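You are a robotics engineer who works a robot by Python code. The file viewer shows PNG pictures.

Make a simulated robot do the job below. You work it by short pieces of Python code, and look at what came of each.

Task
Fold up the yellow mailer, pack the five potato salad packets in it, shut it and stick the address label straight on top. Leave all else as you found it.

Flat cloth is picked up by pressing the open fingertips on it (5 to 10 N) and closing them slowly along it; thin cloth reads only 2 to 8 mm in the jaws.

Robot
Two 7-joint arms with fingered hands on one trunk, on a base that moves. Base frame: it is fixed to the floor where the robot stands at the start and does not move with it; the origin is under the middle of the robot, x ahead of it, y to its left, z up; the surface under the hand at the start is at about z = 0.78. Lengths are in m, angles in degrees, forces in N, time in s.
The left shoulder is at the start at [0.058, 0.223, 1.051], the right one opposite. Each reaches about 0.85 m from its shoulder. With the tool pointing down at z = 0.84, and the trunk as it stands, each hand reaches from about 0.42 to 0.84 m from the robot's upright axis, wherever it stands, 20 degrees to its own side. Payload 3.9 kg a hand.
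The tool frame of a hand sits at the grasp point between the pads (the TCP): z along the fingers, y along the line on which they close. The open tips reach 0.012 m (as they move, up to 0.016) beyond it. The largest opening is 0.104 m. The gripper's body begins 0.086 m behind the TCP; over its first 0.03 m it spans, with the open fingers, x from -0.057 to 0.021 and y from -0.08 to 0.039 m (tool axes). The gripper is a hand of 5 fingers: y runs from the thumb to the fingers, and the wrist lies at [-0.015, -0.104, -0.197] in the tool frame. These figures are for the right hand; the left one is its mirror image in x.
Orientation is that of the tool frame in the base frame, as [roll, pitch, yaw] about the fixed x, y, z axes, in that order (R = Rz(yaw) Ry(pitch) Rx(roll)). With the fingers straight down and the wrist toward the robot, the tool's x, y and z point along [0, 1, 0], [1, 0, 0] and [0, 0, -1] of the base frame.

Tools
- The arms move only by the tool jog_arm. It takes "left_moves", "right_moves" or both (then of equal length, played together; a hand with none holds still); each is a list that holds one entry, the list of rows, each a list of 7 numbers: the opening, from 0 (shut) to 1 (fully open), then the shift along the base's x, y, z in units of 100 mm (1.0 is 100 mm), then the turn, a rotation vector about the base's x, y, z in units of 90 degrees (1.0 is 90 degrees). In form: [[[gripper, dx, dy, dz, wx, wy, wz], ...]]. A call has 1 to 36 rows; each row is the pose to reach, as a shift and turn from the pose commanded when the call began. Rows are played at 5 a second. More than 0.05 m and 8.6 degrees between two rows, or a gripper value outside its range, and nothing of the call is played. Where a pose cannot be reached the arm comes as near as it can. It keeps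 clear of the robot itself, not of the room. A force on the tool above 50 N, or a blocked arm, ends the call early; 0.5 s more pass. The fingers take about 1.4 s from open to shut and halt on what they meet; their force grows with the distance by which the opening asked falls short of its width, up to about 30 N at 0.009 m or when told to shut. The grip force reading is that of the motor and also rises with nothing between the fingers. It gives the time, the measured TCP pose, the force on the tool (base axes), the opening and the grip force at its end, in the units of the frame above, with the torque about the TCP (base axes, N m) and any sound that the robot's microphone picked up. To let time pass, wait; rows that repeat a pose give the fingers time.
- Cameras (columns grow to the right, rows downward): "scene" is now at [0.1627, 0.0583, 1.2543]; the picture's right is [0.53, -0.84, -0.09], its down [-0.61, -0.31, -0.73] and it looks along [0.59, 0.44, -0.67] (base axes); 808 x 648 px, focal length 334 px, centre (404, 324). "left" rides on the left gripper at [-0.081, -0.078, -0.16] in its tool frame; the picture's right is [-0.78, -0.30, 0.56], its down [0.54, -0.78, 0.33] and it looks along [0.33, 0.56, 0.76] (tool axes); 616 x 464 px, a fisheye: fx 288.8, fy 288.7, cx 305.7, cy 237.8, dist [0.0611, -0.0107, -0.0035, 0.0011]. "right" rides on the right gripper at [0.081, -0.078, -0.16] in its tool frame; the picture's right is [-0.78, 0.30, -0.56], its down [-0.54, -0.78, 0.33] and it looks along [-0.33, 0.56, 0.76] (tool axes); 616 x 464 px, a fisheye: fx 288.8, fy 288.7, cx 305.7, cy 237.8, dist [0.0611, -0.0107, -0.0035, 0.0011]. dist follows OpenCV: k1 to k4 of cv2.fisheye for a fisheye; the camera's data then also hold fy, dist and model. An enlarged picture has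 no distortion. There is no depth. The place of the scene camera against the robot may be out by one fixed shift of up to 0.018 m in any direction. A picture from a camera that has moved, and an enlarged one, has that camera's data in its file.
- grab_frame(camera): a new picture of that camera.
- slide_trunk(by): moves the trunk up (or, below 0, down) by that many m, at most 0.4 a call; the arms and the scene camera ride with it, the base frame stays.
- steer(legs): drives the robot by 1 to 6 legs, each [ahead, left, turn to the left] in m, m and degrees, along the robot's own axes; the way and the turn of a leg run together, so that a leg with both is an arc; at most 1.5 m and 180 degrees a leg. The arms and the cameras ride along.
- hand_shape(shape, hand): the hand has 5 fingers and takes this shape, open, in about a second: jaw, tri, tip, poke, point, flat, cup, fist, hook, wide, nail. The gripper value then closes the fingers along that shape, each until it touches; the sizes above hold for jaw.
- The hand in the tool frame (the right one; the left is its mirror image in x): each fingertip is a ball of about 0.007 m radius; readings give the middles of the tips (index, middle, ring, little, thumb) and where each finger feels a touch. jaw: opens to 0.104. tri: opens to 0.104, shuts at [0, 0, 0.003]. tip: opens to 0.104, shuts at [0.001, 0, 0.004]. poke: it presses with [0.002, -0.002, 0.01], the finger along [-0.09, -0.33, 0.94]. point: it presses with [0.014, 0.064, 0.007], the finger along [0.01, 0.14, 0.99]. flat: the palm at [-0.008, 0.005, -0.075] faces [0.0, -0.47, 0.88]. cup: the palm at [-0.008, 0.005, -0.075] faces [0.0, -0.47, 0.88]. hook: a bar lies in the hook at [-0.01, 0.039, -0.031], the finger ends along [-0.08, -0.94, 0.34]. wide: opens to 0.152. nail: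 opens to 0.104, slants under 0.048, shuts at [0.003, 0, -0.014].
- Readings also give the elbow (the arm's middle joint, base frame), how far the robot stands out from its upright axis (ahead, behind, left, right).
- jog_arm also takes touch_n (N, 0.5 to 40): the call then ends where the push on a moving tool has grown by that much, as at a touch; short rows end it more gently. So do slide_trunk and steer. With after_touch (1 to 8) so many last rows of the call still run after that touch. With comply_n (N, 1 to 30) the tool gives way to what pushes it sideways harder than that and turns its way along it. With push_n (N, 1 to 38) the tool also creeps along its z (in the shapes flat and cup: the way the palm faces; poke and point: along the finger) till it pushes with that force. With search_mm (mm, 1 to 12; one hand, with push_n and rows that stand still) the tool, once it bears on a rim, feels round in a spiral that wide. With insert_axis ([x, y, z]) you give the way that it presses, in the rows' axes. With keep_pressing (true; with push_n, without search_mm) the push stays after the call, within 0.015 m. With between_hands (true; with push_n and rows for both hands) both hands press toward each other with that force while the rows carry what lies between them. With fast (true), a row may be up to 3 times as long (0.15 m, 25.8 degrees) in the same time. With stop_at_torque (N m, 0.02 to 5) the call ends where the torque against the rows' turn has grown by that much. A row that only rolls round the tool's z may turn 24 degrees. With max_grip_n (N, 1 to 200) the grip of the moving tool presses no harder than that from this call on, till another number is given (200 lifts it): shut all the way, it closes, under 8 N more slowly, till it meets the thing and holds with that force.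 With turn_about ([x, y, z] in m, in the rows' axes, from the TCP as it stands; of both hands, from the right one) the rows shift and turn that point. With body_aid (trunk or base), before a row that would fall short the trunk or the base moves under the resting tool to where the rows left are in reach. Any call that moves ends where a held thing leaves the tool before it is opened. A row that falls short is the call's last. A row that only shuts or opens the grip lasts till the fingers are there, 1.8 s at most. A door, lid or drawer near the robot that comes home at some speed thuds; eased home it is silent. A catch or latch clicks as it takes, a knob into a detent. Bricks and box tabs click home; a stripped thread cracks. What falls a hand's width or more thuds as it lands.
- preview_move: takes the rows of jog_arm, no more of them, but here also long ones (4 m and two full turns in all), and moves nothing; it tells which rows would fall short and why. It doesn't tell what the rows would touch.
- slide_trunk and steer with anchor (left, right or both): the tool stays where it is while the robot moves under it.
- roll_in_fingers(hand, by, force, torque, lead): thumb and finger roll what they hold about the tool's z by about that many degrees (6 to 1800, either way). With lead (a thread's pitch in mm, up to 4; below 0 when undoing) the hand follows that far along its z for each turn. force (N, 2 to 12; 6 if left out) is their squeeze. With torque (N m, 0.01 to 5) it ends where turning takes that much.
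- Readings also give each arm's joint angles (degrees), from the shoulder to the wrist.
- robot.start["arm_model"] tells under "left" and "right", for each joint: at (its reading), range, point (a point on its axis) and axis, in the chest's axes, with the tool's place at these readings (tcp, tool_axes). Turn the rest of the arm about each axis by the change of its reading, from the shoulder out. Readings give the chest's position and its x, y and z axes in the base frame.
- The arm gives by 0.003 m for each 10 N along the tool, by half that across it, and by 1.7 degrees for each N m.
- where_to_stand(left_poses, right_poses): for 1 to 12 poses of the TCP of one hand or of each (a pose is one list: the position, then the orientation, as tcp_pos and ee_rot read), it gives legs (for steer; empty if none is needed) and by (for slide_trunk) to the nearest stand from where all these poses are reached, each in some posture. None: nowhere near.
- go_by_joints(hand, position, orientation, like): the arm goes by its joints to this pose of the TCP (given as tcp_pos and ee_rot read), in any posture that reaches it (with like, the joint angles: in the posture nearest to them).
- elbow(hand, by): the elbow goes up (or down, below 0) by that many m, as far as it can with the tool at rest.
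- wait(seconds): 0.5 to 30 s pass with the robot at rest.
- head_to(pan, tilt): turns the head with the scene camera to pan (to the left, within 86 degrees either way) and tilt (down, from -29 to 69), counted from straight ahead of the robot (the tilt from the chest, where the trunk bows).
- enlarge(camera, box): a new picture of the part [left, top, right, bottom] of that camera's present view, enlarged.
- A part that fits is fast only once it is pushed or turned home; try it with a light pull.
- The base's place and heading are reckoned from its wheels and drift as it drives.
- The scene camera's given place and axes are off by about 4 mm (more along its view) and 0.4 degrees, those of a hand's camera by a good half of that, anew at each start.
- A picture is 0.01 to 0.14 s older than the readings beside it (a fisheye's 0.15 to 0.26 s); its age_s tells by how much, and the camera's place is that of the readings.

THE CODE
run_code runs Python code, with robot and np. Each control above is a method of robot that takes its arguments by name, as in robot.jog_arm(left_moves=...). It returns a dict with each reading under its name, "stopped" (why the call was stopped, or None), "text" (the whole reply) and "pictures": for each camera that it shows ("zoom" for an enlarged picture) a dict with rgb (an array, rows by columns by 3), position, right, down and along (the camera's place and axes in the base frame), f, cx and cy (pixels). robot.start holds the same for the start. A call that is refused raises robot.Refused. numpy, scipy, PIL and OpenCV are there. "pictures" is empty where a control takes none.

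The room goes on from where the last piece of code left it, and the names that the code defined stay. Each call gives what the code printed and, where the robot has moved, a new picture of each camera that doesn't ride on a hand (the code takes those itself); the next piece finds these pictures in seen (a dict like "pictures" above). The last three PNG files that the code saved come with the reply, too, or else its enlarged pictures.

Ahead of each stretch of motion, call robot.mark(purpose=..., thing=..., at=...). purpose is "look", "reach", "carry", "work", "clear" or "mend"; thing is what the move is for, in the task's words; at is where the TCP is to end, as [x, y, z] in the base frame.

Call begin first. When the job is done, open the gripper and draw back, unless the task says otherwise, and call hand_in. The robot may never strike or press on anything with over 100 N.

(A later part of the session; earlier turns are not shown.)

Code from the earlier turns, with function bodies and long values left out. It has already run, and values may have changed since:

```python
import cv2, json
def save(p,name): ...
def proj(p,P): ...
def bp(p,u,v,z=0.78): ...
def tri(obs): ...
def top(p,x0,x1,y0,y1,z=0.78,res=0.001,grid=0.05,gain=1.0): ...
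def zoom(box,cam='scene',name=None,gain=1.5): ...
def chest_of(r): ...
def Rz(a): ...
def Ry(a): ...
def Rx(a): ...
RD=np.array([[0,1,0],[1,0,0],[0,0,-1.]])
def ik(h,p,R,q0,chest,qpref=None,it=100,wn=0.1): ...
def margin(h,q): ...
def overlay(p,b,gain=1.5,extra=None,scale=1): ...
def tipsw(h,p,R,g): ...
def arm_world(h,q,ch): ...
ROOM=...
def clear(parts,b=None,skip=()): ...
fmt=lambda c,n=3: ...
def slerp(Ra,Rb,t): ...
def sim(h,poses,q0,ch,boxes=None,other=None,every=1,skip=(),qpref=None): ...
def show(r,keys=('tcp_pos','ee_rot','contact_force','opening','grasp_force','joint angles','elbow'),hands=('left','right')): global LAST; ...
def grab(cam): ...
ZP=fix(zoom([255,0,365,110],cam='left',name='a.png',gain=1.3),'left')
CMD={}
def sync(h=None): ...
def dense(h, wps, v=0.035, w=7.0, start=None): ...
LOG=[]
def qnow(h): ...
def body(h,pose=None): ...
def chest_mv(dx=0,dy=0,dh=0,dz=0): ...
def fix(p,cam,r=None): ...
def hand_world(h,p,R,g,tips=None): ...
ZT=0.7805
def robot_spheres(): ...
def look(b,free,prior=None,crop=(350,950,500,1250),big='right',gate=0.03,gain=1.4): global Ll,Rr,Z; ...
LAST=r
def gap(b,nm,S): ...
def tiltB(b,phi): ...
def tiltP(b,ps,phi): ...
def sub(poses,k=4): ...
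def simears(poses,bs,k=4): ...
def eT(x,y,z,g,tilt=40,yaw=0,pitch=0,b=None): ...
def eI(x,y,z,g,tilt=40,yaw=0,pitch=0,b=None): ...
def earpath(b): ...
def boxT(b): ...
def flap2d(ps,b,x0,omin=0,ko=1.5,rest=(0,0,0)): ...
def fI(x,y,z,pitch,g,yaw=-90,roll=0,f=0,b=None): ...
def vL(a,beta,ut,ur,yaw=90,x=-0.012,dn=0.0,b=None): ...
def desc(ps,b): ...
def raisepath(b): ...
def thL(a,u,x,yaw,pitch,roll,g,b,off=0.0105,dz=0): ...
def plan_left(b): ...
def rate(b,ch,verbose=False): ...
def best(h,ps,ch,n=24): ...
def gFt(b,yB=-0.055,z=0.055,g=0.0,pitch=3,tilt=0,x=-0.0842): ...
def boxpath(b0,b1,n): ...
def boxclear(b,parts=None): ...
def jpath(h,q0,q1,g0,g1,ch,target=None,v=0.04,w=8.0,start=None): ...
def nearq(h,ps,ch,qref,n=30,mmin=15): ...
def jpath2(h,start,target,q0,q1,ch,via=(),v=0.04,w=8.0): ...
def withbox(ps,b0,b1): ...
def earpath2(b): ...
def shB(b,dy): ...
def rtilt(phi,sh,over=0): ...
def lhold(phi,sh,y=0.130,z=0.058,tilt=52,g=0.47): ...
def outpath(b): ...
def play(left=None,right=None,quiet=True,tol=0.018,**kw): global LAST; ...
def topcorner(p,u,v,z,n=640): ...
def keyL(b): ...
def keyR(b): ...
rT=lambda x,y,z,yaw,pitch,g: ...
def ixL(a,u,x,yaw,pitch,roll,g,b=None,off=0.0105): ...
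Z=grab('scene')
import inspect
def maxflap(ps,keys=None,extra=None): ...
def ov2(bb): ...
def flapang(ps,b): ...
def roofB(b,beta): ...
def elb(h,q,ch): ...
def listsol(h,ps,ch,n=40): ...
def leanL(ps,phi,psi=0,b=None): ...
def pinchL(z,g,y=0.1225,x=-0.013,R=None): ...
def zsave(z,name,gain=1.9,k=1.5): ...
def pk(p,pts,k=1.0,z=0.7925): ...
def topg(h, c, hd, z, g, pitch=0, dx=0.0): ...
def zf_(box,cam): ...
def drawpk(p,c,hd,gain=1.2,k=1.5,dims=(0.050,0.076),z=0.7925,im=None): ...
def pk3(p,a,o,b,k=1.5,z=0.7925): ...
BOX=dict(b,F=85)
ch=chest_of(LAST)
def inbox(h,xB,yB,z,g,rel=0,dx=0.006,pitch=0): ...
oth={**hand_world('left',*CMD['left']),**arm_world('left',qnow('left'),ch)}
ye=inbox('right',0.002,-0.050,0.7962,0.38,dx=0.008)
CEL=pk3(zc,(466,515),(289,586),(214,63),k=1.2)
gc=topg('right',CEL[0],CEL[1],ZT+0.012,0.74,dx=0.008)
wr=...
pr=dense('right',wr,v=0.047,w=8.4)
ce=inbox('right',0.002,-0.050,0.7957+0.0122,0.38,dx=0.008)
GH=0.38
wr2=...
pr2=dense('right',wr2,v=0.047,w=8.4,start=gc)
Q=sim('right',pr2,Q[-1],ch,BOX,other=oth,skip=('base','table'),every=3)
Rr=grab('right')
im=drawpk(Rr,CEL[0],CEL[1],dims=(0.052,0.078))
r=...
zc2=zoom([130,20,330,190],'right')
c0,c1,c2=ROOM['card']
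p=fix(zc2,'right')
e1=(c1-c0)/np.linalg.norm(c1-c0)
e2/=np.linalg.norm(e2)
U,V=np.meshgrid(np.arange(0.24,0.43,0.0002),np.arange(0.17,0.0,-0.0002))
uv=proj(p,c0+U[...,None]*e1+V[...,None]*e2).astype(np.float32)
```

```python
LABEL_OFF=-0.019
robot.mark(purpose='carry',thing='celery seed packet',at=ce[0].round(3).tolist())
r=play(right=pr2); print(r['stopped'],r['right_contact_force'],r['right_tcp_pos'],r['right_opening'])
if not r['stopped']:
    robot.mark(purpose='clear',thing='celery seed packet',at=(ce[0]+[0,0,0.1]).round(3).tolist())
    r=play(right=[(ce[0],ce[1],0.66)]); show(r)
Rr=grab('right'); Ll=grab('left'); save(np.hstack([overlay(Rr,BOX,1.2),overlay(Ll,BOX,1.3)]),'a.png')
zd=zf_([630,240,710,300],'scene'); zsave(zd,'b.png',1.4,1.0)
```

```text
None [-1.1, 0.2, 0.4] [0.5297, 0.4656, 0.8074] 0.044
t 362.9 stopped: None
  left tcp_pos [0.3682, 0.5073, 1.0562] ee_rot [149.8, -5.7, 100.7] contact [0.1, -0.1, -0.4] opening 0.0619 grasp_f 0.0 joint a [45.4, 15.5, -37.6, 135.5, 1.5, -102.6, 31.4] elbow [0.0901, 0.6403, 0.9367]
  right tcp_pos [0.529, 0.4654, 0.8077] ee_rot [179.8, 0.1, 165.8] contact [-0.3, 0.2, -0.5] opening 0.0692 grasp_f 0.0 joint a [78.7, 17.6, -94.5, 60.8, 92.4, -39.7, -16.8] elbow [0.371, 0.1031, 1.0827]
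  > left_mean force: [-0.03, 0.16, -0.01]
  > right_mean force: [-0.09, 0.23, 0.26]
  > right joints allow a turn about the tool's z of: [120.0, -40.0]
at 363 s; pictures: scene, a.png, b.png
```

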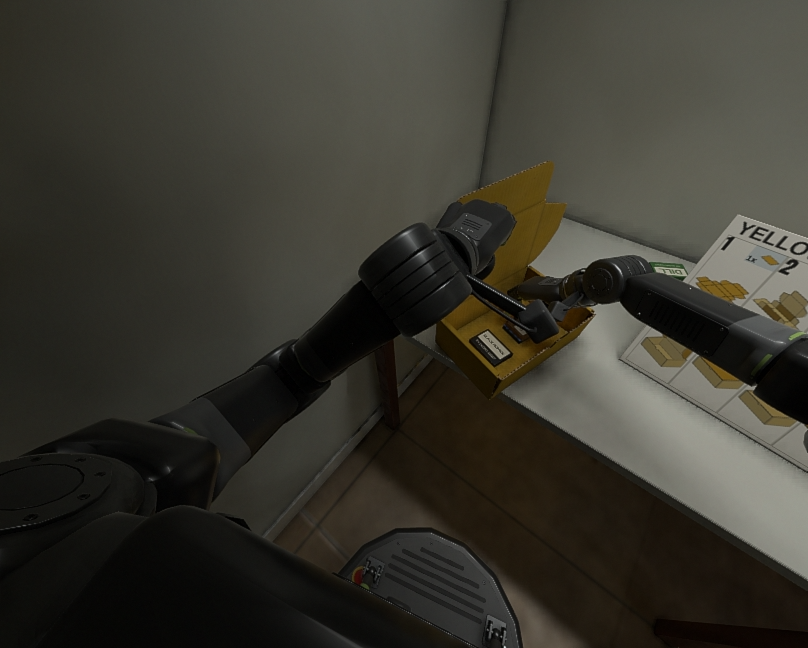

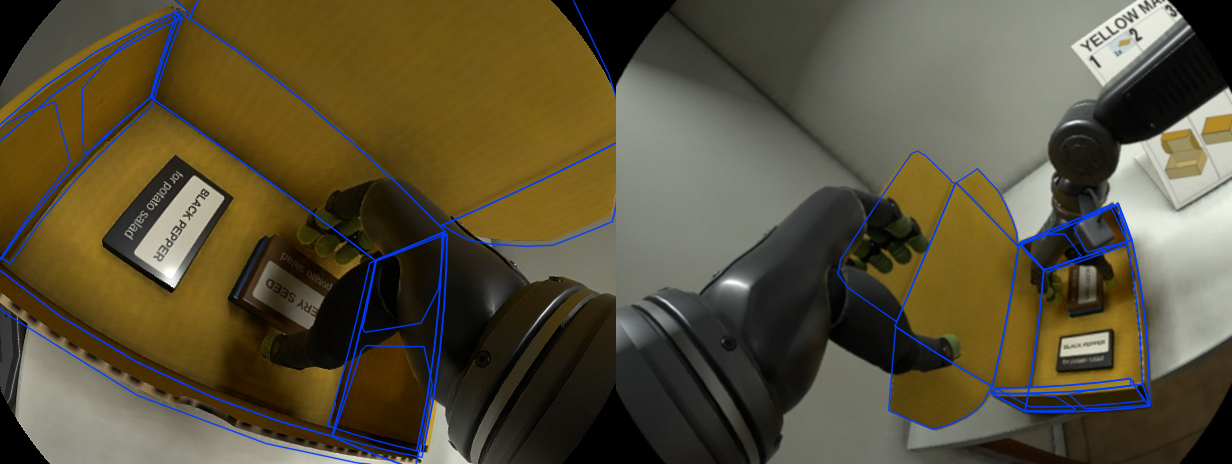

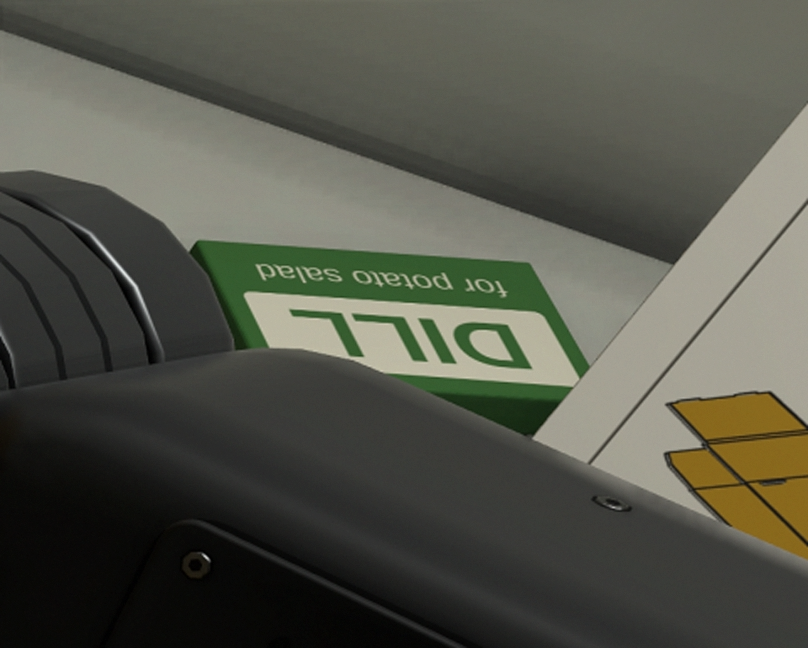

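```python
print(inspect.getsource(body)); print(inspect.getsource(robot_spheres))
A,O,C=[bp(zd,u,v,0.7925) for u,v in ((196,240),(528,263),(590,375))]; l=A-O; s=(C-O)/np.linalg.norm(C-O)*0.052
DIL=((O+l/2+s/2),np.degrees(np.arctan2(l[1],l[0]))-90); print(DIL,np.linalg.norm(l),np.degrees(np.arctan2(-s[1],-s[0])))
print(ROOM)
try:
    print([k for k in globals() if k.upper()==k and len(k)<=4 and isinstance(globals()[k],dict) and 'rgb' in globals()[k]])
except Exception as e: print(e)
save(top(ZP,0.70,1.02,0.05,0.45,z=0.7925,res=0.0005,gain=1.3),'a.png')
```

```text
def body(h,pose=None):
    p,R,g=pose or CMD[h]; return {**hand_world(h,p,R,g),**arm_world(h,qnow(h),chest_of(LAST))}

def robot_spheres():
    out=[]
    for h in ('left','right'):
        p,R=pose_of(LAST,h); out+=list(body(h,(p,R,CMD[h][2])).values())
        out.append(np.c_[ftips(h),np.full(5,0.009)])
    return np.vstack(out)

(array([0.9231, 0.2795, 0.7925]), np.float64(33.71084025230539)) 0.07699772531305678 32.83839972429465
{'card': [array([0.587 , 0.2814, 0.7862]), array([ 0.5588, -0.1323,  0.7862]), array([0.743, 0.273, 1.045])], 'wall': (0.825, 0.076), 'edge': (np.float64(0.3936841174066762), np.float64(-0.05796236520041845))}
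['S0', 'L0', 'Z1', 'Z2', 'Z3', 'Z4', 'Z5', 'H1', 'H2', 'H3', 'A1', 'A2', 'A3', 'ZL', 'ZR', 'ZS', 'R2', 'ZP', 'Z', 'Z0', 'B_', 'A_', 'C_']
at 363 s; pictures: a.png
```

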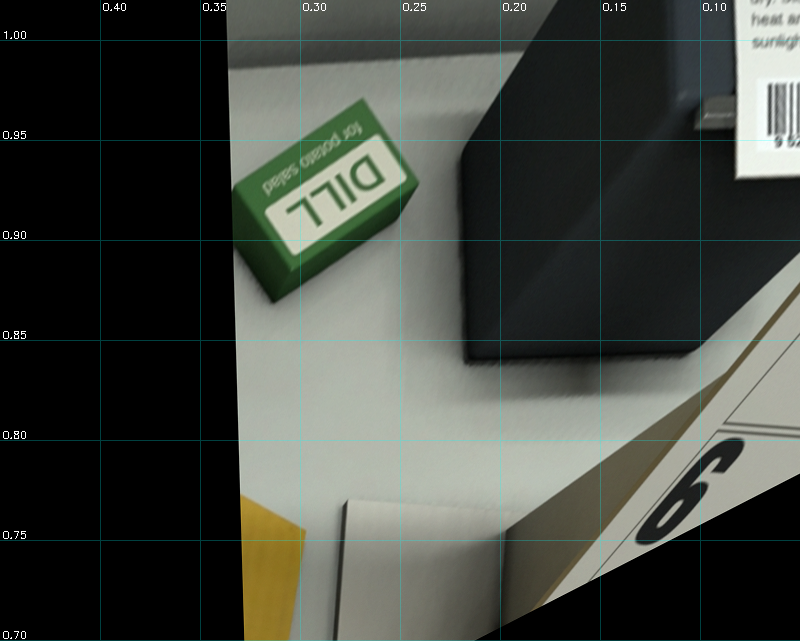

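```python
ims=[]
for n in ['S0','Z1','Z2','Z3','Z4','Z5','ZL','ZR','ZS','Z0','L0','L2','H1','H2','H3','A1','A2','A3']:
    p=globals().get(n)
    if isinstance(p,dict) and 'rgb' in p:
        uv=proj(p,np.array([0.80,0.775,0.79])); uv2=proj(p,np.array([0.89,0.16,0.85])); print(n,p['rgb'].shape,np.round(p['position'],2),round(p['f']),np.round(uv),np.round(uv2))
        if 0<uv[0]<p['rgb'].shape[1] and 0<uv[1]<p['rgb'].shape[0]: ims.append(top(p,0.70,0.90,0.68,0.88,z=0.7925,res=0.0005,gain=1.4))
save(np.hstack(ims[:4]),'a.png'); save(np.clip(ZP['rgb']*1.4,0,255).astype(np.uint8),'b.png'); print(ZP['position'])
```

```text
S0 (648, 808, 3) [0.16 0.06 1.25] 334 [329. 236.] [554. 245.]
Z1 (648, 808, 3) [0.16 0.06 1.25] 2251 [-207. -635.] [1308. -573.]
Z2 (648, 808, 3) [0.16 0.06 1.25] 2456 [-372. -179.] [1280. -111.]
Z3 (648, 808, 3) [0.16 0.06 1.25] 2251 [ 332. -635.] [1847. -573.]
Z4 (648, 808, 3) [0.16 0.06 1.25] 2251 [ 770. -130.] [2284.  -68.]
Z5 (648, 808, 3) [0.16 0.06 1.25] 1929 [ -4. 119.] [1294.  172.]
ZL (616, 616, 3) [0.28 0.26 1.16] 540 [-239.  213.] [  86. -206.]
ZR (616, 616, 3) [0.45 0.09 1.2 ] 240 [ -62. -344.] [455. -32.]
ZS (648, 808, 3) [0.16 0.06 1.25] 794 [-168. -152.] [ 367. -131.]
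Z0 (648, 808, 3) [0.07 0.31 1.36] 931 [248.  59.] [897.  80.]
L0 (464, 616, 3) [0.28 0.26 1.16] 289 [179. 236.] [340.  42.]
H1 (648, 808, 3) [0.16 0.06 1.25] 1032 [572. 264.] [1266.  292.]
H2 (616, 616, 3) [0.45 0.09 1.2 ] 605 [-1252.  -915.] [  52. -129.]
H3 (648, 808, 3) [0.16 0.06 1.25] 722 [-226.  422.] [260. 442.]
A1 (648, 808, 3) [ 0.28 -0.21 -0.26] 1032 [1834.  852.] [2015. 1682.]
A2 (616, 616, 3) [ 0.08 -0.08 -0.16] 605 [-329. -261.] [-879.  -69.]
A3 (648, 808, 3) [ 0.06 -0.38 -0.23] 722 [-32. 537.] [-227.  723.]
[0.4123 0.5583 1.0897]
at 363 s; pictures: a.png, b.png
```

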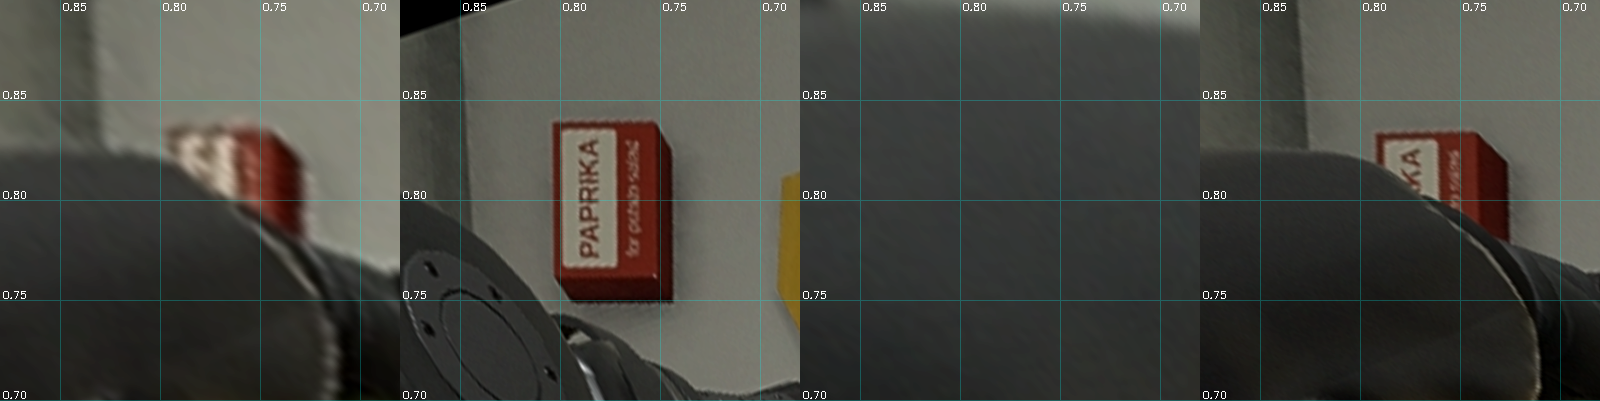

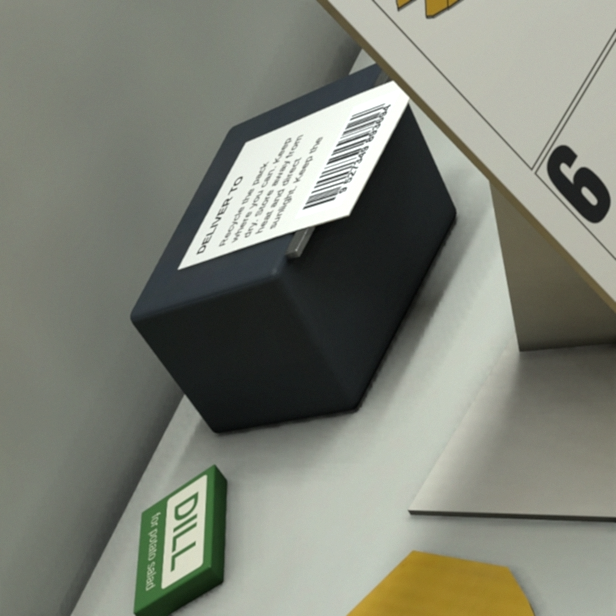

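```python
PAP=(np.array([0.80,0.777,0.7925]),90.0); DIL=(np.array([0.926,0.287,0.7925]),33.3)
def leang(c,hd,z,g,pitch=0,lean=0,dx=0.0,h='left'):
    # lean>0: wrist toward the little finger's side
    s=1 if h=='left' else -1
    R=Rz(hd)@Rx(-s*lean)@Ry(-pitch)@RD; x=Rz(hd)@[0,1,0]
    return (np.array([c[0],c[1],z])-s*dx*x,R,g)
def chest_at(x,y,hd,dz=0):
    o=LAST['robot x, y, heading']; return chest_mv(x-o[0],y-o[1],hd-o[2],dz)
def ride(ps,x,y,hd,o=None,dz=0):
    o=o or LAST['robot x, y, heading']; R=Rz(hd-o[2]); return (R@(ps[0]-[o[0],o[1],0])+[x,y,dz],R@ps[1],ps[2])
def extra(parts):
    out=[]
    for k,S in parts.items():
        X=S[:,:3]; lo=np.array([0.84,0.095,0.78]); hi=np.array([0.955,0.222,0.865]); d=np.linalg.norm(np.maximum(0,np.maximum(lo-X,X-hi)),axis=1)-S[:,3]; out.append((d.min(),k,'disp'))
        out.append(((1.0-0.058*X[:,1]+0.005-X[:,0]-S[:,3]).min(),k,'farwall'))
        lo=np.array([0.60,-0.14,0.78]); hi=np.array([0.772,0.283,0.787]); d=np.linalg.norm(np.maximum(0,np.maximum(lo-X,X-hi)),axis=1)-S[:,3]; out.append((d.min(),k,'foot'))
    return out
def sim2(h,poses,q0,ch,box,every=1,skip=('table','base'),n=5,quiet=False):
    q=np.array(q0); worst={}
    for i,ps in enumerate(poses):
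        c=ch[i] if isinstance(ch,list) else ch
        q,e=ik(h,ps[0],ps[1],q,c,it=40); parts={**hand_world(h,*ps),**arm_world(h,q,c)}; o=sorted(clear(parts,box,skip)+extra(parts))
        for d,k,w in o: 
            if d<worst.get(w,(9,))[0]: worst[w]=(d,k,i)
        if not quiet and (i%every==0 or i==len(poses)-1): print(i,np.round(ps[0],3),'e%.0f'%(e*1000),np.round(np.degrees(q)).astype(int),'m%.0f'%margin(h,q),'el',np.round(elb(h,q,c),2),fmt(o,n))
    print('   worst',' '.join('%s/%s:%.0f@%d'%(v[1],w,v[0]*1000,v[2]) for w,v in sorted(worst.items(),key=lambda t:t[1][0])[:6]))
    return q
for bx,by,bh in ((0.19,0.23,-5),(0.21,0.22,0),(0.17,0.25,-10)):
    print('base',bx,by,bh); o1=[-0.044,by,bh]; c1=chest_at(*o1); c2=chest_at(bx,by,bh)
    gd=leang(DIL[0]+Rz(33.3)@[0,0.010,0],14,ZT+0.016,0.85,pitch=4,lean=15,dx=0.004)
    tr=(np.array([gd[0][0]-0.025,0.385,0.95]),Rz(-8)@gd[1],0.85); tr1=ride(tr,*o1,o=[bx,by,bh])
    s0=ride(CMD['left'],*o1)
    pB=dense('left',[tr1],v=0.045,w=8,start=s0); q=sim2('left',pB,qnow('left'),c1,BOX,quiet=True); print(np.round(np.degrees(q)),np.round(elb('left',q,c1),2))
    xs=np.linspace(-0.044,bx,6); q=sim2('left',[ride(tr,x,by,bh,o=[bx,by,bh]) for x in xs],q,[chest_at(x,by,bh) for x in xs],BOX,quiet=True)
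    pD=dense('left',[(gd[0]+[-0.005,0.03,0.08],gd[1],0.85),(gd[0]+[0,0.005,0.04],gd[1],0.85),gd],v=0.04,start=tr); q=sim2('left',pD,q,c2,BOX,every=10)
print(np.round(tipsw('left',*gd),4))
```

```text
base 0.19 0.23 -5
   worst fore/wL:53@6 fore/tuck:57@6 fore/lid:58@6 lit/wR:59@6 thumb/oR:73@6 thumb/sR:73@6
[ 57.  15. -17.  70.  22. -77.  27.] [0.28 0.5  0.99]
   worst fore/lid:-6@5 fore/tuck:-3@5 fore/wR:4@5 idx/farwall:27@5 fore/wL:28@3 fore/sL:68@2
0 [0.903 0.364 0.926] e0 [ 57  12 -18  67  18 -74  31] m35 el [0.51 0.49 0.99] fore/lid:11 upper/lid:11 fore/tuck:16 upper/tuck:18 fore/wR:19
6 [0.921 0.291 0.796] e0 [ 56   1 -24  43   4 -52  44] m24 el [0.5  0.42 0.98] idx/farwall:8 mid/farwall:11 ring/farwall:13 lit/farwall:20 fore/card:22
   worst idx/farwall:8@4 fore/lid:11@0 fore/tuck:16@0 fore/wR:19@0 fore/card:22@6 thumb/disp:48@6
base 0.21 0.22 0
   worst fore/wL:62@5 palm/wR:62@5 fore/tuck:65@5 fore/lid:67@5 thumb/sR:71@5 thumb/oR:71@5
[ 58.  12. -19.  70.  23. -77.  27.] [0.26 0.5  0.99]
   worst fore/lid:-3@5 fore/tuck:-0@5 fore/wR:6@5 idx/farwall:27@5 fore/wL:29@3 fore/oL:67@2
0 [0.903 0.364 0.926] e0 [ 57   9 -21  67  18 -74  31] m32 el [0.51 0.48 0.99] fore/lid:13 upper/lid:13 fore/tuck:18 fore/wR:21 upper/tuck:21
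6 [0.921 0.291 0.796] e0 [ 55  -2 -26  44   5 -53  44] m21 el [0.5  0.42 0.98] idx/farwall:8 mid/farwall:11 ring/farwall:13 lit/farwall:20 fore/card:22
   worst idx/farwall:8@4 fore/lid:13@0 fore/tuck:18@0 fore/wR:21@0 fore/card:22@6 thumb/disp:48@6
base 0.17 0.25 -10
   worst fore/wL:39@5 fore/tuck:47@6 fore/lid:47@6 lit/wR:57@6 idx/card:66@4 fore/oL:72@0
[ 57.  18. -15.  69.  21. -77.  28.] [0.3  0.51 1.  ]
   worst fore/lid:-12@5 fore/tuck:-8@5 fore/wR:1@5 fore/wL:20@2 idx/farwall:27@5 fore/sL:70@2
0 [0.903 0.364 0.926] e0 [ 57  15 -16  66  16 -73  33] m38 el [0.51 0.49 0.99] fore/lid:4 upper/lid:4 fore/tuck:10 upper/tuck:12 fore/wR:15
6 [0.921 0.291 0.796] e0 [ 57   3 -21  40   3 -51  46] m26 el [0.51 0.43 0.99] idx/farwall:8 mid/farwall:11 ring/farwall:13 lit/farwall:20 fore/card:23
   worst fore/lid:4@0 idx/farwall:8@4 fore/tuck:10@0 fore/wR:15@0 fore/card:23@6 thumb/disp:48@6
[[0.9727 0.2981 0.7986]
 [0.9688 0.3141 0.7932]
 [0.9653 0.3311 0.7928]
 [0.9573 0.3488 0.8061]
 [0.8715 0.2775 0.7909]]
at 363 s; pictures: none, as the robot has not moved
```

```python
for bx,by,bh,ty,tz in ((0.195,0.20,0,0.375,0.93),(0.195,0.18,0,0.375,0.93),(0.20,0.20,0,0.37,0.90)):
    print('base',bx,by,bh); o1=[-0.044,by,bh]; c1=chest_at(*o1); c2=chest_at(bx,by,bh)
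    gd=leang(DIL[0]+Rz(33.3)@[0,0.010,0],12,ZT+0.016,0.85,pitch=4,lean=16,dx=0.004)
    tr=(np.array([gd[0][0]+0.012,ty,tz]),Rz(2)@gd[1],0.85); tr1=ride(tr,*o1,o=[bx,by,bh])
    s0=ride(CMD['left'],*o1)
    pB=dense('left',[tr1],v=0.045,w=8,start=s0); q=sim2('left',pB,qnow('left'),c1,BOX,quiet=True); print(np.round(np.degrees(q)),np.round(elb('left',q,c1),2),np.round(s0[0],3),np.round(tr1[0],3))
    xs=np.linspace(-0.044,bx,8); q=sim2('left',[ride(tr,x,by,bh,o=[bx,by,bh]) for x in xs],q,[chest_at(x,by,bh) for x in xs],BOX,quiet=True)
    pD=dense('left',[(gd[0]+[0.002,0.025,0.07],gd[1],0.85),(gd[0]+[0,0.004,0.035],gd[1],0.85),gd],v=0.04,start=tr); q=sim2('left',pD,q,c2,BOX,every=10)
o=LAST['robot x, y, heading']; ch=chest_of(LAST)
park=topg('right',np.array(o[:2]+[0])+Rz(o[2])@[0.36,-0.14,0],o[2]+42,0.975,0.35)
pr=dense('right',[(ce[0]+[0,0,0.045],ce[1],0.66,1),(ce[0]+[0,0,0.09],ce[1],0.64,1),topg('right',(0.49,0.42),73,0.935,0.55),park],v=0.047,w=8)
q=sim2('right',pr,qnow('right'),ch,BOX,every=3)
pk2=ride(park,0.2,0.2,0); sim2('right',[pk2],q,chest_at(0.2,0.2,0),BOX)
```

```text
base 0.195 0.2 0
   worst palm/wR:61@7 idx/card:68@5 thumb/oR:68@6 thumb/sR:68@6 thumb/F:69@6 thumb/FR:70@6
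[ 65.   8. -20.  51.  17. -66.  31.] [0.28 0.46 1.02] [0.422 0.275 1.055] [0.694 0.375 0.93 ]
   worst idx/farwall:-9@7 fore/tuck:35@7 fore/lid:38@7 fore/wR:39@7 cam/card:54@4 thumb/oR:72@0
0 [0.93  0.355 0.909] e0 [ 63   6 -20  51  16 -64  32] m29 el [0.51 0.45 1.01] idx/farwall:-4 mid/farwall:-2 ring/farwall:1 lit/farwall:7 palm/farwall:41
5 [0.921 0.291 0.796] e0 [ 58  -1 -24  38  10 -48  37] m22 el [0.5  0.41 0.99] idx/farwall:8 mid/farwall:10 ring/farwall:12 lit/farwall:19 fore/card:24
   worst idx/farwall:-4@0 fore/card:24@5 fore/tuck:47@0 fore/lid:47@0 fore/wR:48@0 thumb/disp:50@5
base 0.195 0.18 0
   worst palm/wR:61@7 idx/card:63@5 thumb/oR:68@6 thumb/sR:69@6 thumb/F:69@6 thumb/FR:70@6
[ 64.   9. -19.  51.  19. -66.  29.] [0.27 0.45 1.02] [0.422 0.255 1.055] [0.694 0.375 0.93 ]
   worst idx/farwall:-9@7 fore/tuck:42@7 fore/lid:45@7 fore/wR:46@7 cam/card:54@4 thumb/oR:72@0
0 [0.93  0.355 0.909] e0 [ 62   8 -20  51  17 -64  30] m31 el [0.51 0.44 1.01] idx/farwall:-4 mid/farwall:-2 ring/farwall:1 lit/farwall:7 palm/farwall:41
5 [0.921 0.291 0.796] e0 [ 57   1 -23  40  12 -48  34] m24 el [0.5  0.4  0.99] idx/farwall:8 mid/farwall:10 ring/farwall:12 lit/farwall:19 fore/card:22
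   worst idx/farwall:-4@0 fore/card:22@5 thumb/disp:50@5 fore/tuck:53@0 fore/lid:54@0 fore/wR:54@0
base 0.2 0.2 0
   worst thumb/oR:44@6 thumb/F:44@6 thumb/sR:45@6 thumb/FR:45@6 thumb/iR:48@6 idx/card:62@5
[ 61.   8. -20.  52.  16. -64.  32.] [0.27 0.46 1.01] [0.422 0.275 1.055] [0.689 0.37  0.9  ]
   worst idx/farwall:-9@7 cam/card:28@4 fore/tuck:37@7 fore/lid:37@7 fore/wR:37@7 thumb/oR:50@0
0 [0.928 0.343 0.883] e0 [ 60   6 -22  52  15 -62  33] m29 el [0.51 0.44 1.  ] idx/farwall:-2 mid/farwall:1 ring/farwall:3 lit/farwall:10 palm/farwall:44
4 [0.921 0.291 0.796] e0 [ 56   0 -25  41  10 -49  37] m23 el [0.5  0.41 0.98] idx/farwall:8 mid/farwall:10 ring/farwall:12 lit/farwall:19 fore/card:25
   worst idx/farwall:-2@0 fore/card:25@4 thumb/disp:50@4 fore/lid:51@0 fore/wR:52@0 fore/tuck:53@0
0 [0.529 0.468 0.853] e0 [ 83  19 -94  64  93 -43 -14] m42 el [0.38 0.1  1.11] lit/sR:27 lit/iR:27 ring/lid:28 ring/B:29 mid/lid:29
3 [0.49  0.42  0.935] e0 [ 93  31 -96  87  88 -48   5] m51 el [0.38 0.03 1.16] thumb/F:60 idx/lid:88 ring/lid:88 mid/lid:88 mid/F:90
6 [0.401 0.328 0.959] e0 [ 99  50 -99 120  74 -51  30] m24 el [ 0.35 -0.07  1.18] idx/F:94 mid/F:95 ring/F:99 lit/F:114 idx/sL:119
8 [0.342 0.267 0.975] e0 [103  62 -98 138  70 -57  40] m6 el [ 0.31 -0.14  1.19] idx/F:155 mid/F:158 idx/FL:159 ring/F:162 idx/oL:164
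   worst lit/sR:27@0 lit/iR:27@0 ring/lid:28@0 ring/B:29@0 lit/BR:33@0 lit/oR:34@0
0 [0.56  0.06  0.975] e0 [103  62 -98 138  70 -57  40] m6 el [ 0.39 -0.31  1.19] lit/card:62 ring/card:64 mid/card:73 idx/card:83 palm/card:103
   worst lit/card:62@0 mid/foot:177@0 lit/disp:261@0 idx/F:288@0 idx/FR:288@0 idx/oR:294@0
at 363 s; pictures: none, as the robot has not moved
```

```python
def drive(x,y,hd,**kw):
    global LAST
    o=list(LAST['robot x, y, heading']); d=Rz(-(o[2]+hd)/2)@[x-o[0],y-o[1],0]; t=np.radians(hd-o[2]); k=1 if abs(t)<1e-3 else (t/2)/np.sin(t/2)
    r=robot.steer(legs=[[float(d[0]*k),float(d[1]*k),float(hd-o[2])]],**kw); LOG.append(r['text']); LAST=r
    for h in ('left','right'): sync(h)
    print('base',r['robot x, y, heading'],'stopped',r['stopped'],[l for l in r['text'].split('\n') if 'hear' in l]); return r
robot.mark(purpose='clear',thing='celery seed packet',at=park[0].round(3).tolist())
r=play(right=pr); print(r['stopped'],r['right_tcp_pos'],r['right_elbow'])
robot.mark(purpose='reach',thing='dill packet',at=gd[0].round(3).tolist())
r=drive(-0.044,0.19,0); show(r)
b=look(BOX,['x','y','yaw'],crop=(200,800,450,1200),big='left')
```

```text
  [right is [-2. -3.  3.] mm off its aim]
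None [0.3394, 0.2641, 0.9776] [0.3068, -0.1362, 1.1852]
base [-0.0431, 0.188, -0.0] stopped None []
t 367.8 stopped: None
  left tcp_pos [0.4212, 0.2586, 1.0562] ee_rot [149.6, -5.9, 80.3] contact [-0.3, 0.0, 0.0] opening 0.0619 grasp_f 0.1 joint a [44.9, 15.7, -37.8, 135.2, 1.3, -101.9, 31.6] elbow [0.2105, 0.4841, 0.9403]
  right tcp_pos [0.312, 0.0425, 0.9757] ee_rot [-179.9, 0.0, 131.4] contact [0.5, -0.4, -0.4] opening 0.0365 grasp_f 0.0 joint a [100.4, 63.0, -95.8, 137.9, 70.6, -58.1, 39.6] elbow [0.1408, -0.3211, 1.1836]
sfit {'x': '0.4852±0.9', 'y': '0.4746±0.6', 'yaw': '75.8±0.3'} n [97, 52, 109] med 0.7 in2mm 66%
left [[-0.23, -0.026, 0.288], [-0.212, -0.026, 0.29], [-0.197, -0.021, 0.295], [-0.185, -0.017, 0.308], [-0.225, 0.041, 0.251]]
right [[-0.437, 0.052, 0.188], [-0.447, 0.039, 0.189], [-0.455, 0.024, 0.192], [-0.462, 0.011, 0.204], [-0.483, 0.077, 0.19]]
at 368 s; pictures: scene, a.png, b.png
```

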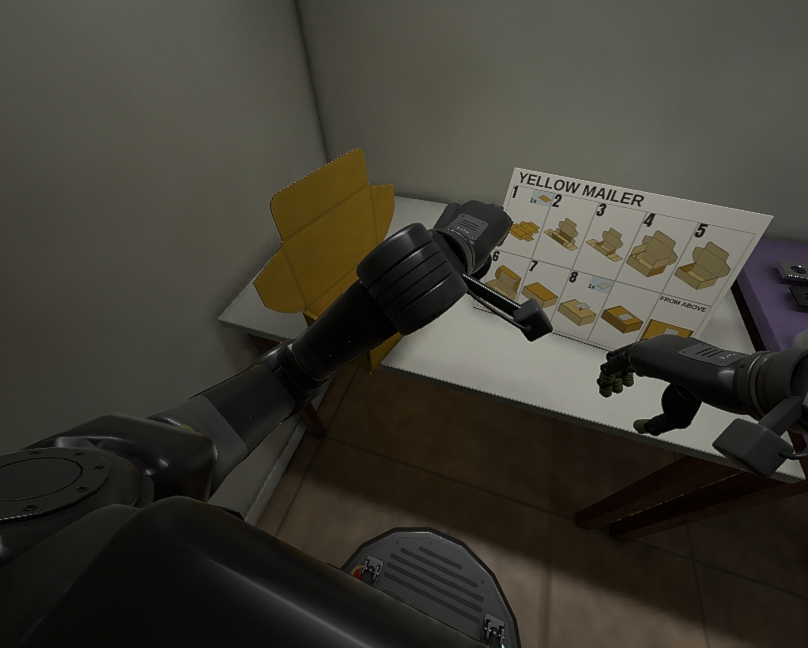

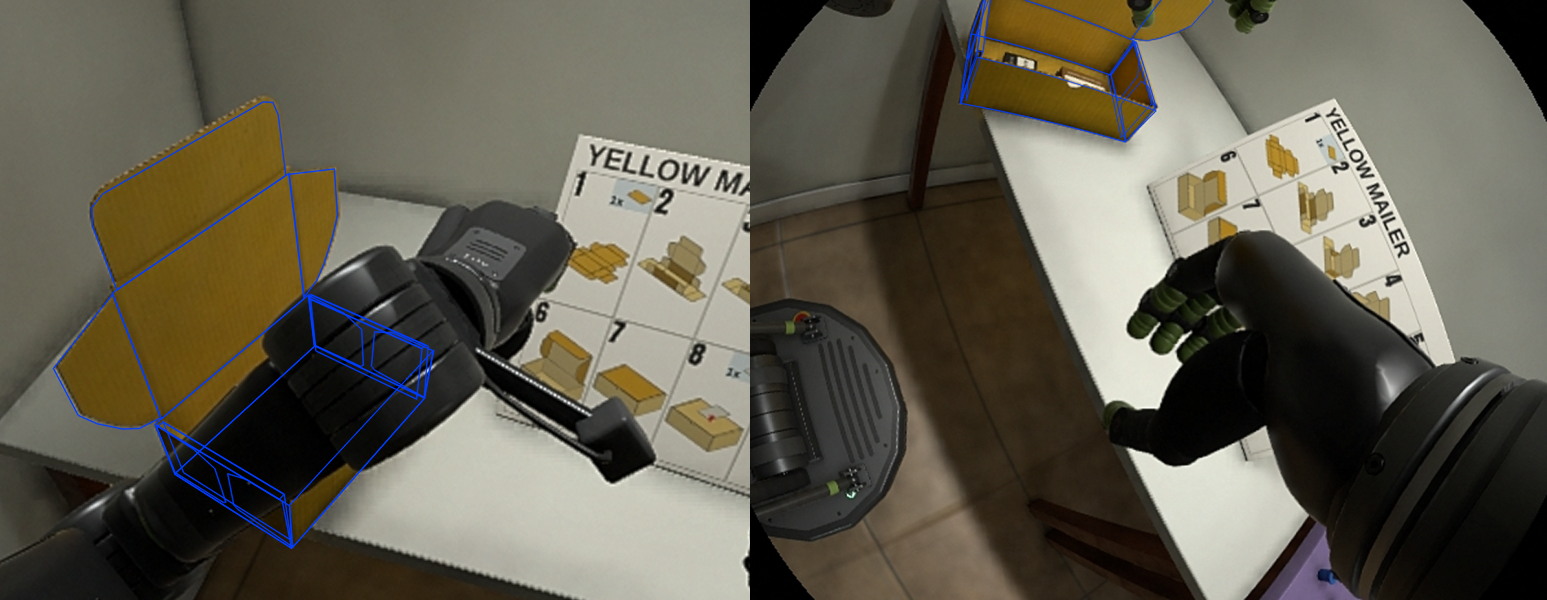

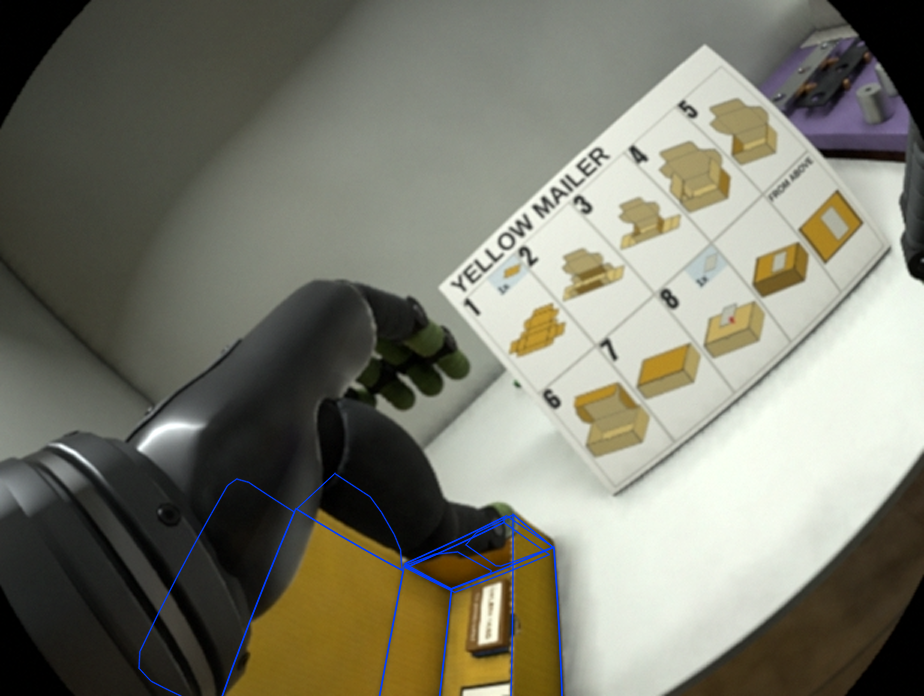

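```python
BOX=b
X,e=tri([(Z,514.5,167.5),(Ll,292,192),(Rr,452,76)]); print(np.round(X,4),e)
bx,by=0.185,0.188; ch=chest_of(LAST)
gd=leang(DIL[0]+Rz(33.3)@[0,0.010,0],12,ZT+0.016,0.85,pitch=4,lean=16,dx=0.004)
tr=(np.array([0.908,0.372,0.94]),Rz(2)@gd[1],0.85); tr1=(tr[0]-[bx+0.0431,0,0],tr[1],tr[2])
pl=dense('left',[(np.array([0.53,0.345,1.015]),slerp(CMD['left'][1],tr1[1],0.5),0.7),tr1],v=0.045,w=8)
q=sim2('left',pl,qnow('left'),ch,BOX,every=3)
xs=np.linspace(-0.043,bx,8); q=sim2('left',[ride(tr,x,by,0,o=[bx,by,0]) for x in xs],q,[chest_at(x,by,0) for x in xs],BOX,quiet=True)
robot.mark(purpose='reach',thing='dill packet',at=gd[0].round(3).tolist())
r=play(left=pl); show(r)
print(np.round(elb('left',qnow('left'),chest_of(LAST)),3))
xs=np.linspace(-0.043,bx,8); q=sim2('left',[ride(CMD['left'],x,by,0) for x in xs],qnow('left'),[chest_at(x,by,0) for x in xs],BOX,quiet=True)
b=look(BOX,None,crop=(200,800,450,1200),big='left')
```

```text
[0.7265 0.2626 1.0494] [array([0.3, 0.3]), array([-0.3,  1.1]), array([1., 0.])]
0 [0.448 0.28  1.046] e0 [ 44  17 -33 130   5 -98  32] m14 el [0.2  0.49 0.94] fore/wL:102 upper/wL:102 fore/oL:109 upper/oL:109 fore/sL:109
3 [0.53  0.345 1.015] e0 [ 45  19 -21 111  15 -90  32] m25 el [0.21 0.51 0.95] fore/wL:90 upper/wL:91 fore/oL:110 fore/sL:110 fore/FL:112
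6 [0.642 0.365 0.959] e0 [ 55  13 -19  75  16 -77  32] m36 el [0.25 0.47 0.99] thumb/oR:77 thumb/sR:78 thumb/F:78 thumb/iR:79 thumb/FR:79
7 [0.68  0.372 0.94 ] e0 [ 62  10 -18  58  17 -70  31] m33 el [0.27 0.46 1.01] palm/wR:66 lit/wR:66 thumb/oR:73 thumb/sR:73 thumb/FR:75
   worst palm/wR:66@7 thumb/oR:73@7 thumb/sR:73@7 thumb/FR:75@7 thumb/F:76@7 thumb/iR:77@7
   worst idx/farwall:17@7 fore/tuck:39@7 fore/lid:41@7 fore/wR:44@7 cam/card:62@5 fore/wL:72@4
t 370.5 stopped: None
  left tcp_pos [0.6834, 0.3732, 0.9402] ee_rot [176.0, 16.2, 103.9] contact [0.8, 0.1, 1.3] opening 0.0883 grasp_f 0.1 joint a [62.5, 11.6, -21.6, 57.7, 20.1, -69.4, 32.7] elbow [0.271, 0.4662, 1.019]
  right tcp_pos [0.3117, 0.0438, 0.9766] ee_rot [-179.8, 0.2, 131.4] contact [0.8, 0.5, -0.3] opening 0.0365 grasp_f 0.0 joint a [100.4, 63.0, -95.8, 138.0, 70.5, -58.1, 39.7] elbow [0.1402, -0.3217, 1.1832]
  > left joints allow a turn about the tool's z of: [60.0, -50.0]
[0.271 0.464 1.018]
   worst idx/farwall:17@7 fore/tuck:32@7 fore/lid:32@7 fore/wR:38@7 fore/wL:62@4 cam/card:62@5
left [[-0.031, -0.265, 0.159], [-0.017, -0.257, 0.153], [-0.002, -0.249, 0.151], [0.014, -0.238, 0.164], [-0.076, -0.172, 0.151]]
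right [[-0.436, 0.053, 0.189], [-0.445, 0.039, 0.19], [-0.454, 0.025, 0.193], [-0.461, 0.011, 0.205], [-0.482, 0.078, 0.191]]
at 370 s; pictures: scene, a.png, b.png
```

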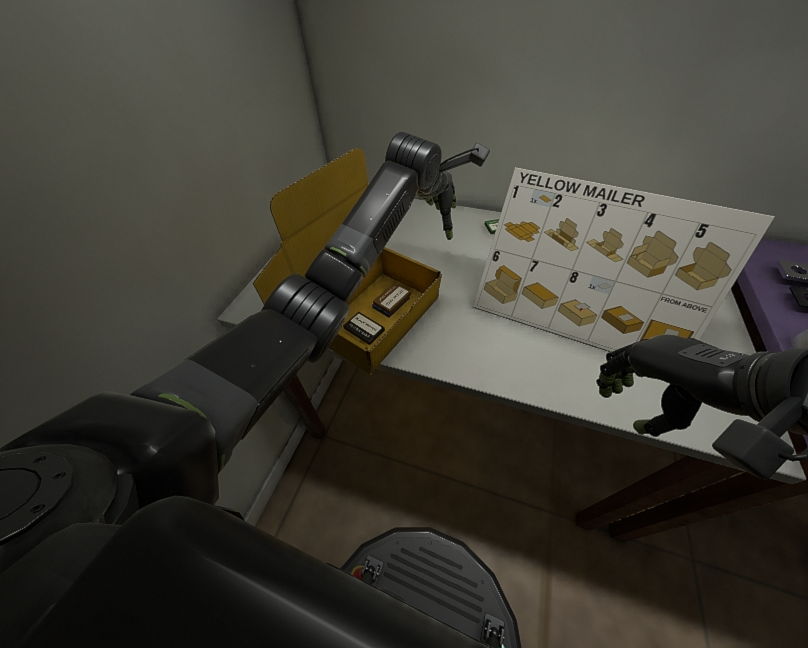

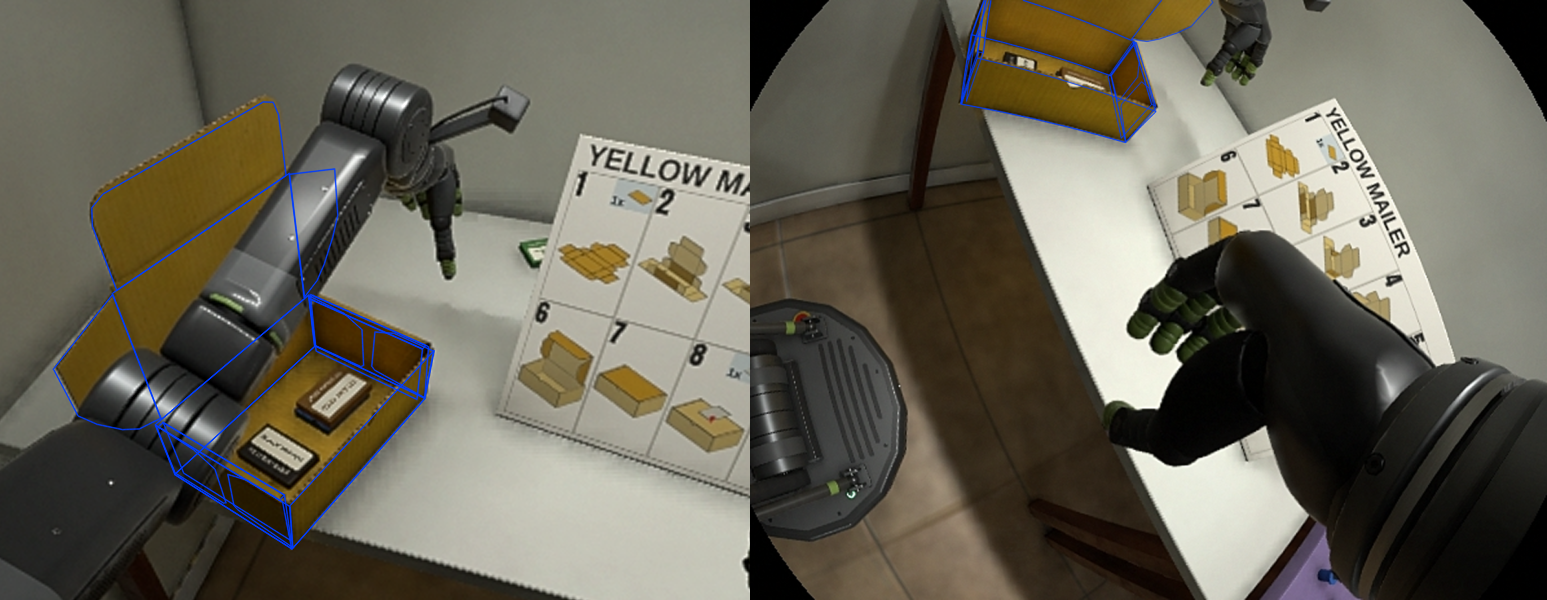

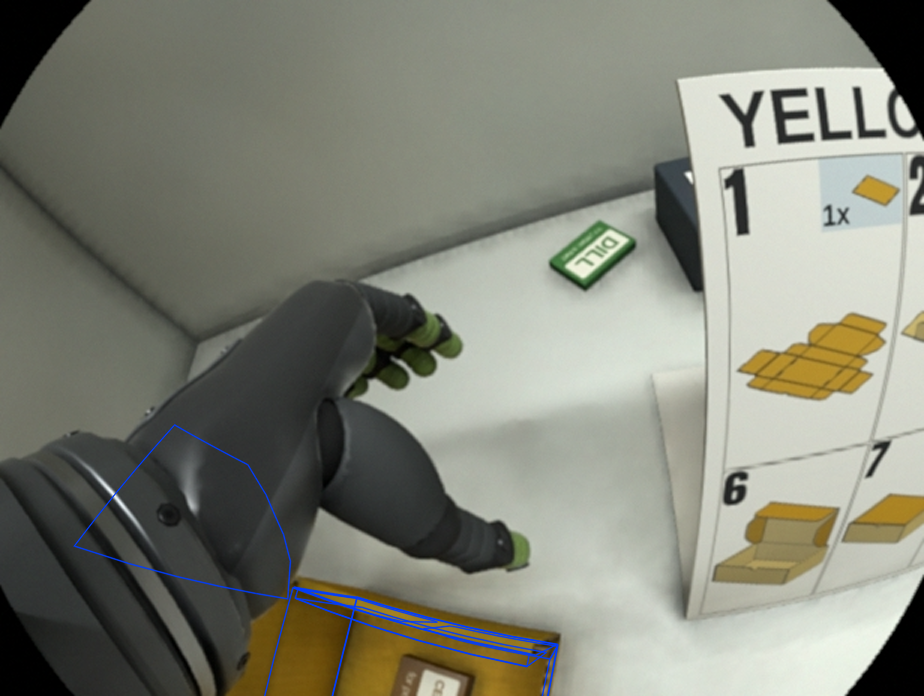

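```python
ROOM['card'][2]=np.array([0.729,0.264,1.049])
zd=zf_([350,110,470,215],'left'); zsave(zd,'a.png',1.1,1.5)
print([np.round(bp(Ll,u/1.5,v/1.5,ZT),4) for u,v in ((198,343),(450,240),(650,189))])
print([np.round(bp(Ll,u/1.5,v/1.5,ZT+0.003),4) for u,v in ((653,373),(688,618))])
```

```text
[array([0.9851, 0.8629, 0.7805]), array([1.0232, 0.4343, 0.7805]), array([1.022 , 0.1846, 0.7805])]
[array([0.7838, 0.257 , 0.7835]), array([0.5921, 0.2719, 0.7835])]
at 370 s; pictures: a.png
```

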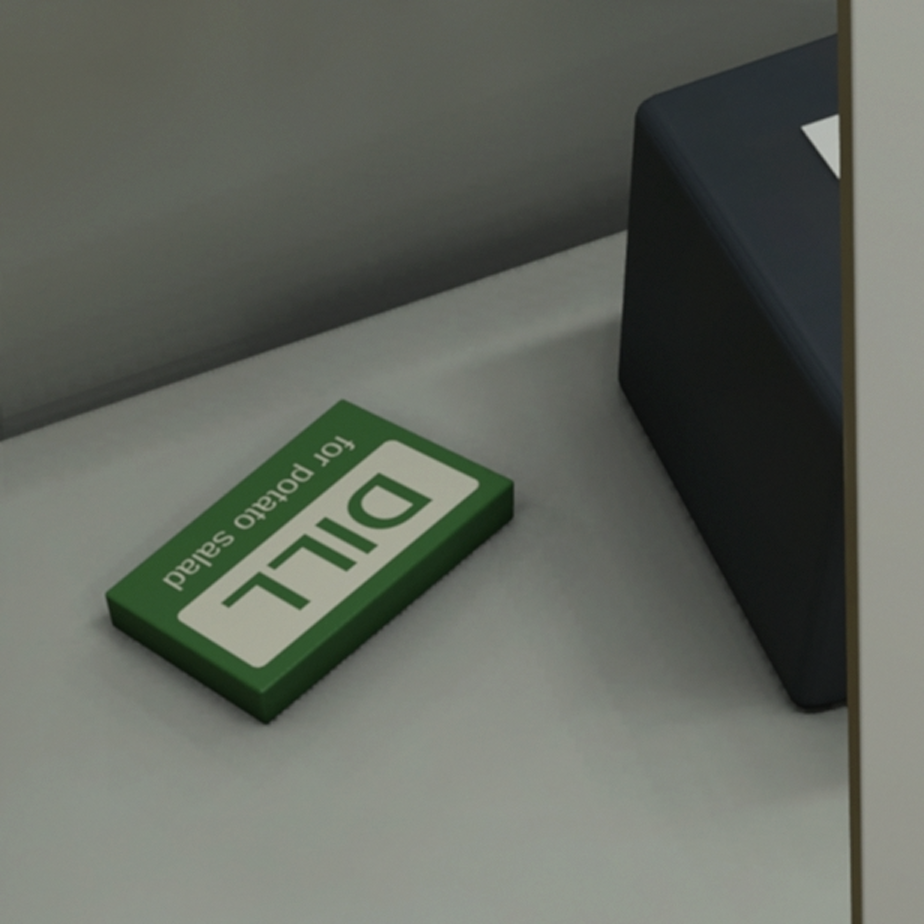

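```python
DIL=pk(zd,[(106,594),(343,400),(513,480),(262,692)],1.5)
print(np.round(bp(zd,618/1.5,382/1.5,ZT),4),np.round(bp(zd,800/1.5,710/1.5,ZT),4))
ROOM['card'][0]=np.array([0.588,0.275,0.7862])
def extra(parts):
    out=[]
    for k,S in parts.items():
        X=S[:,:3]; lo=np.array([0.845,0.085,0.78]); hi=np.array([0.965,0.212,0.87]); d=np.linalg.norm(np.maximum(0,np.maximum(lo-X,X-hi)),axis=1)-S[:,3]; out.append((d.min(),k,'disp'))
        out.append(((1.035-0.058*X[:,1]-X[:,0]-S[:,3]).min(),k,'farwall'))
        lo=np.array([0.60,-0.14,0.78]); hi=np.array([0.785,0.272,0.787]); d=np.linalg.norm(np.maximum(0,np.maximum(lo-X,X-hi)),axis=1)-S[:,3]; out.append((d.min(),k,'foot'))
    return out
gd=leang(DIL[0]+Rz(DIL[1])@[0,0.010,0],13,ZT+0.016,0.85,pitch=4,lean=15,dx=0.004)
for bx in (0.19,0.20,0.21):
    t_=ride(CMD['left'],bx,0.188,0); print(bx,np.round(t_[0],3))
    sim2('left',[t_],qnow('left'),chest_at(bx,0.188,0),BOX,quiet=True)
    pD=dense('left',[(gd[0]+[0.0,0.025,0.07],gd[1],0.85),(gd[0]+[0,0.004,0.035],gd[1],0.85),gd],v=0.04,start=t_); q=sim2('left',pD,qnow('left'),chest_at(bx,0.188,0),BOX,every=10)
```

```text
centre [0.931  0.2765 0.7925] edges [0.0775 0.0507 0.0777 0.0513] short-axis heading 33.8 / 33.9
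[0.9662 0.1972 0.7805] [0.8581 0.1937 0.7805]
0.19 [0.913 0.372 0.94 ]
   worst fore/tuck:31@0 fore/lid:31@0 fore/wR:36@0 idx/farwall:42@0 upper/wL:84@0 cam/card:105@0
0 [0.917 0.35  0.916] e0 [ 61   9 -23  55  18 -67  34] m32 el [0.5  0.45 1.01] idx/farwall:38 mid/farwall:41 ring/farwall:44 fore/lid:45 upper/lid:45
5 [0.926 0.281 0.796] e0 [ 62  -2 -27  31  11 -45  39] m21 el [0.5  0.39 1.01] fore/card:16 idx/farwall:34 mid/farwall:36 ring/farwall:38 lit/farwall:45
   worst fore/card:16@5 idx/farwall:32@2 fore/lid:45@0 fore/tuck:46@0 thumb/disp:48@5 fore/wR:48@0
0.2 [0.923 0.372 0.94 ]
   worst fore/tuck:29@0 fore/lid:29@0 idx/farwall:32@0 fore/wR:33@0 upper/wL:88@0 fore/card:108@0
0 [0.924 0.35  0.916] e0 [ 61   9 -23  57  18 -67  35] m32 el [0.51 0.45 1.01] idx/farwall:32 mid/farwall:35 ring/farwall:37 fore/lid:42 upper/lid:42
5 [0.926 0.281 0.796] e0 [ 58   0 -28  38  10 -48  40] m23 el [0.51 0.4  0.99] fore/card:19 idx/farwall:34 mid/farwall:36 ring/farwall:38 lit/farwall:45
   worst fore/card:19@5 idx/farwall:32@0 fore/lid:42@0 fore/tuck:43@0 fore/wR:45@0 thumb/disp:48@5
0.21 [0.933 0.372 0.94 ]
   worst idx/farwall:22@0 fore/tuck:26@0 fore/lid:26@0 fore/wR:30@0 upper/wL:91@0 fore/card:109@0
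0 [0.931 0.35  0.916] e0 [ 60  10 -23  58  18 -68  35] m33 el [0.52 0.45 1.01] idx/farwall:25 mid/farwall:28 ring/farwall:30 lit/farwall:37 fore/lid:38
5 [0.926 0.281 0.796] e0 [ 56   1 -28  44  10 -51  41] m24 el [0.51 0.4  0.98] fore/card:22 idx/farwall:34 mid/farwall:36 ring/farwall:38 lit/farwall:45
   worst fore/card:22@5 idx/farwall:25@0 fore/lid:38@0 fore/tuck:39@0 fore/wR:42@0 thumb/disp:48@5
at 370 s; pictures: none, as the robot has not moved
```

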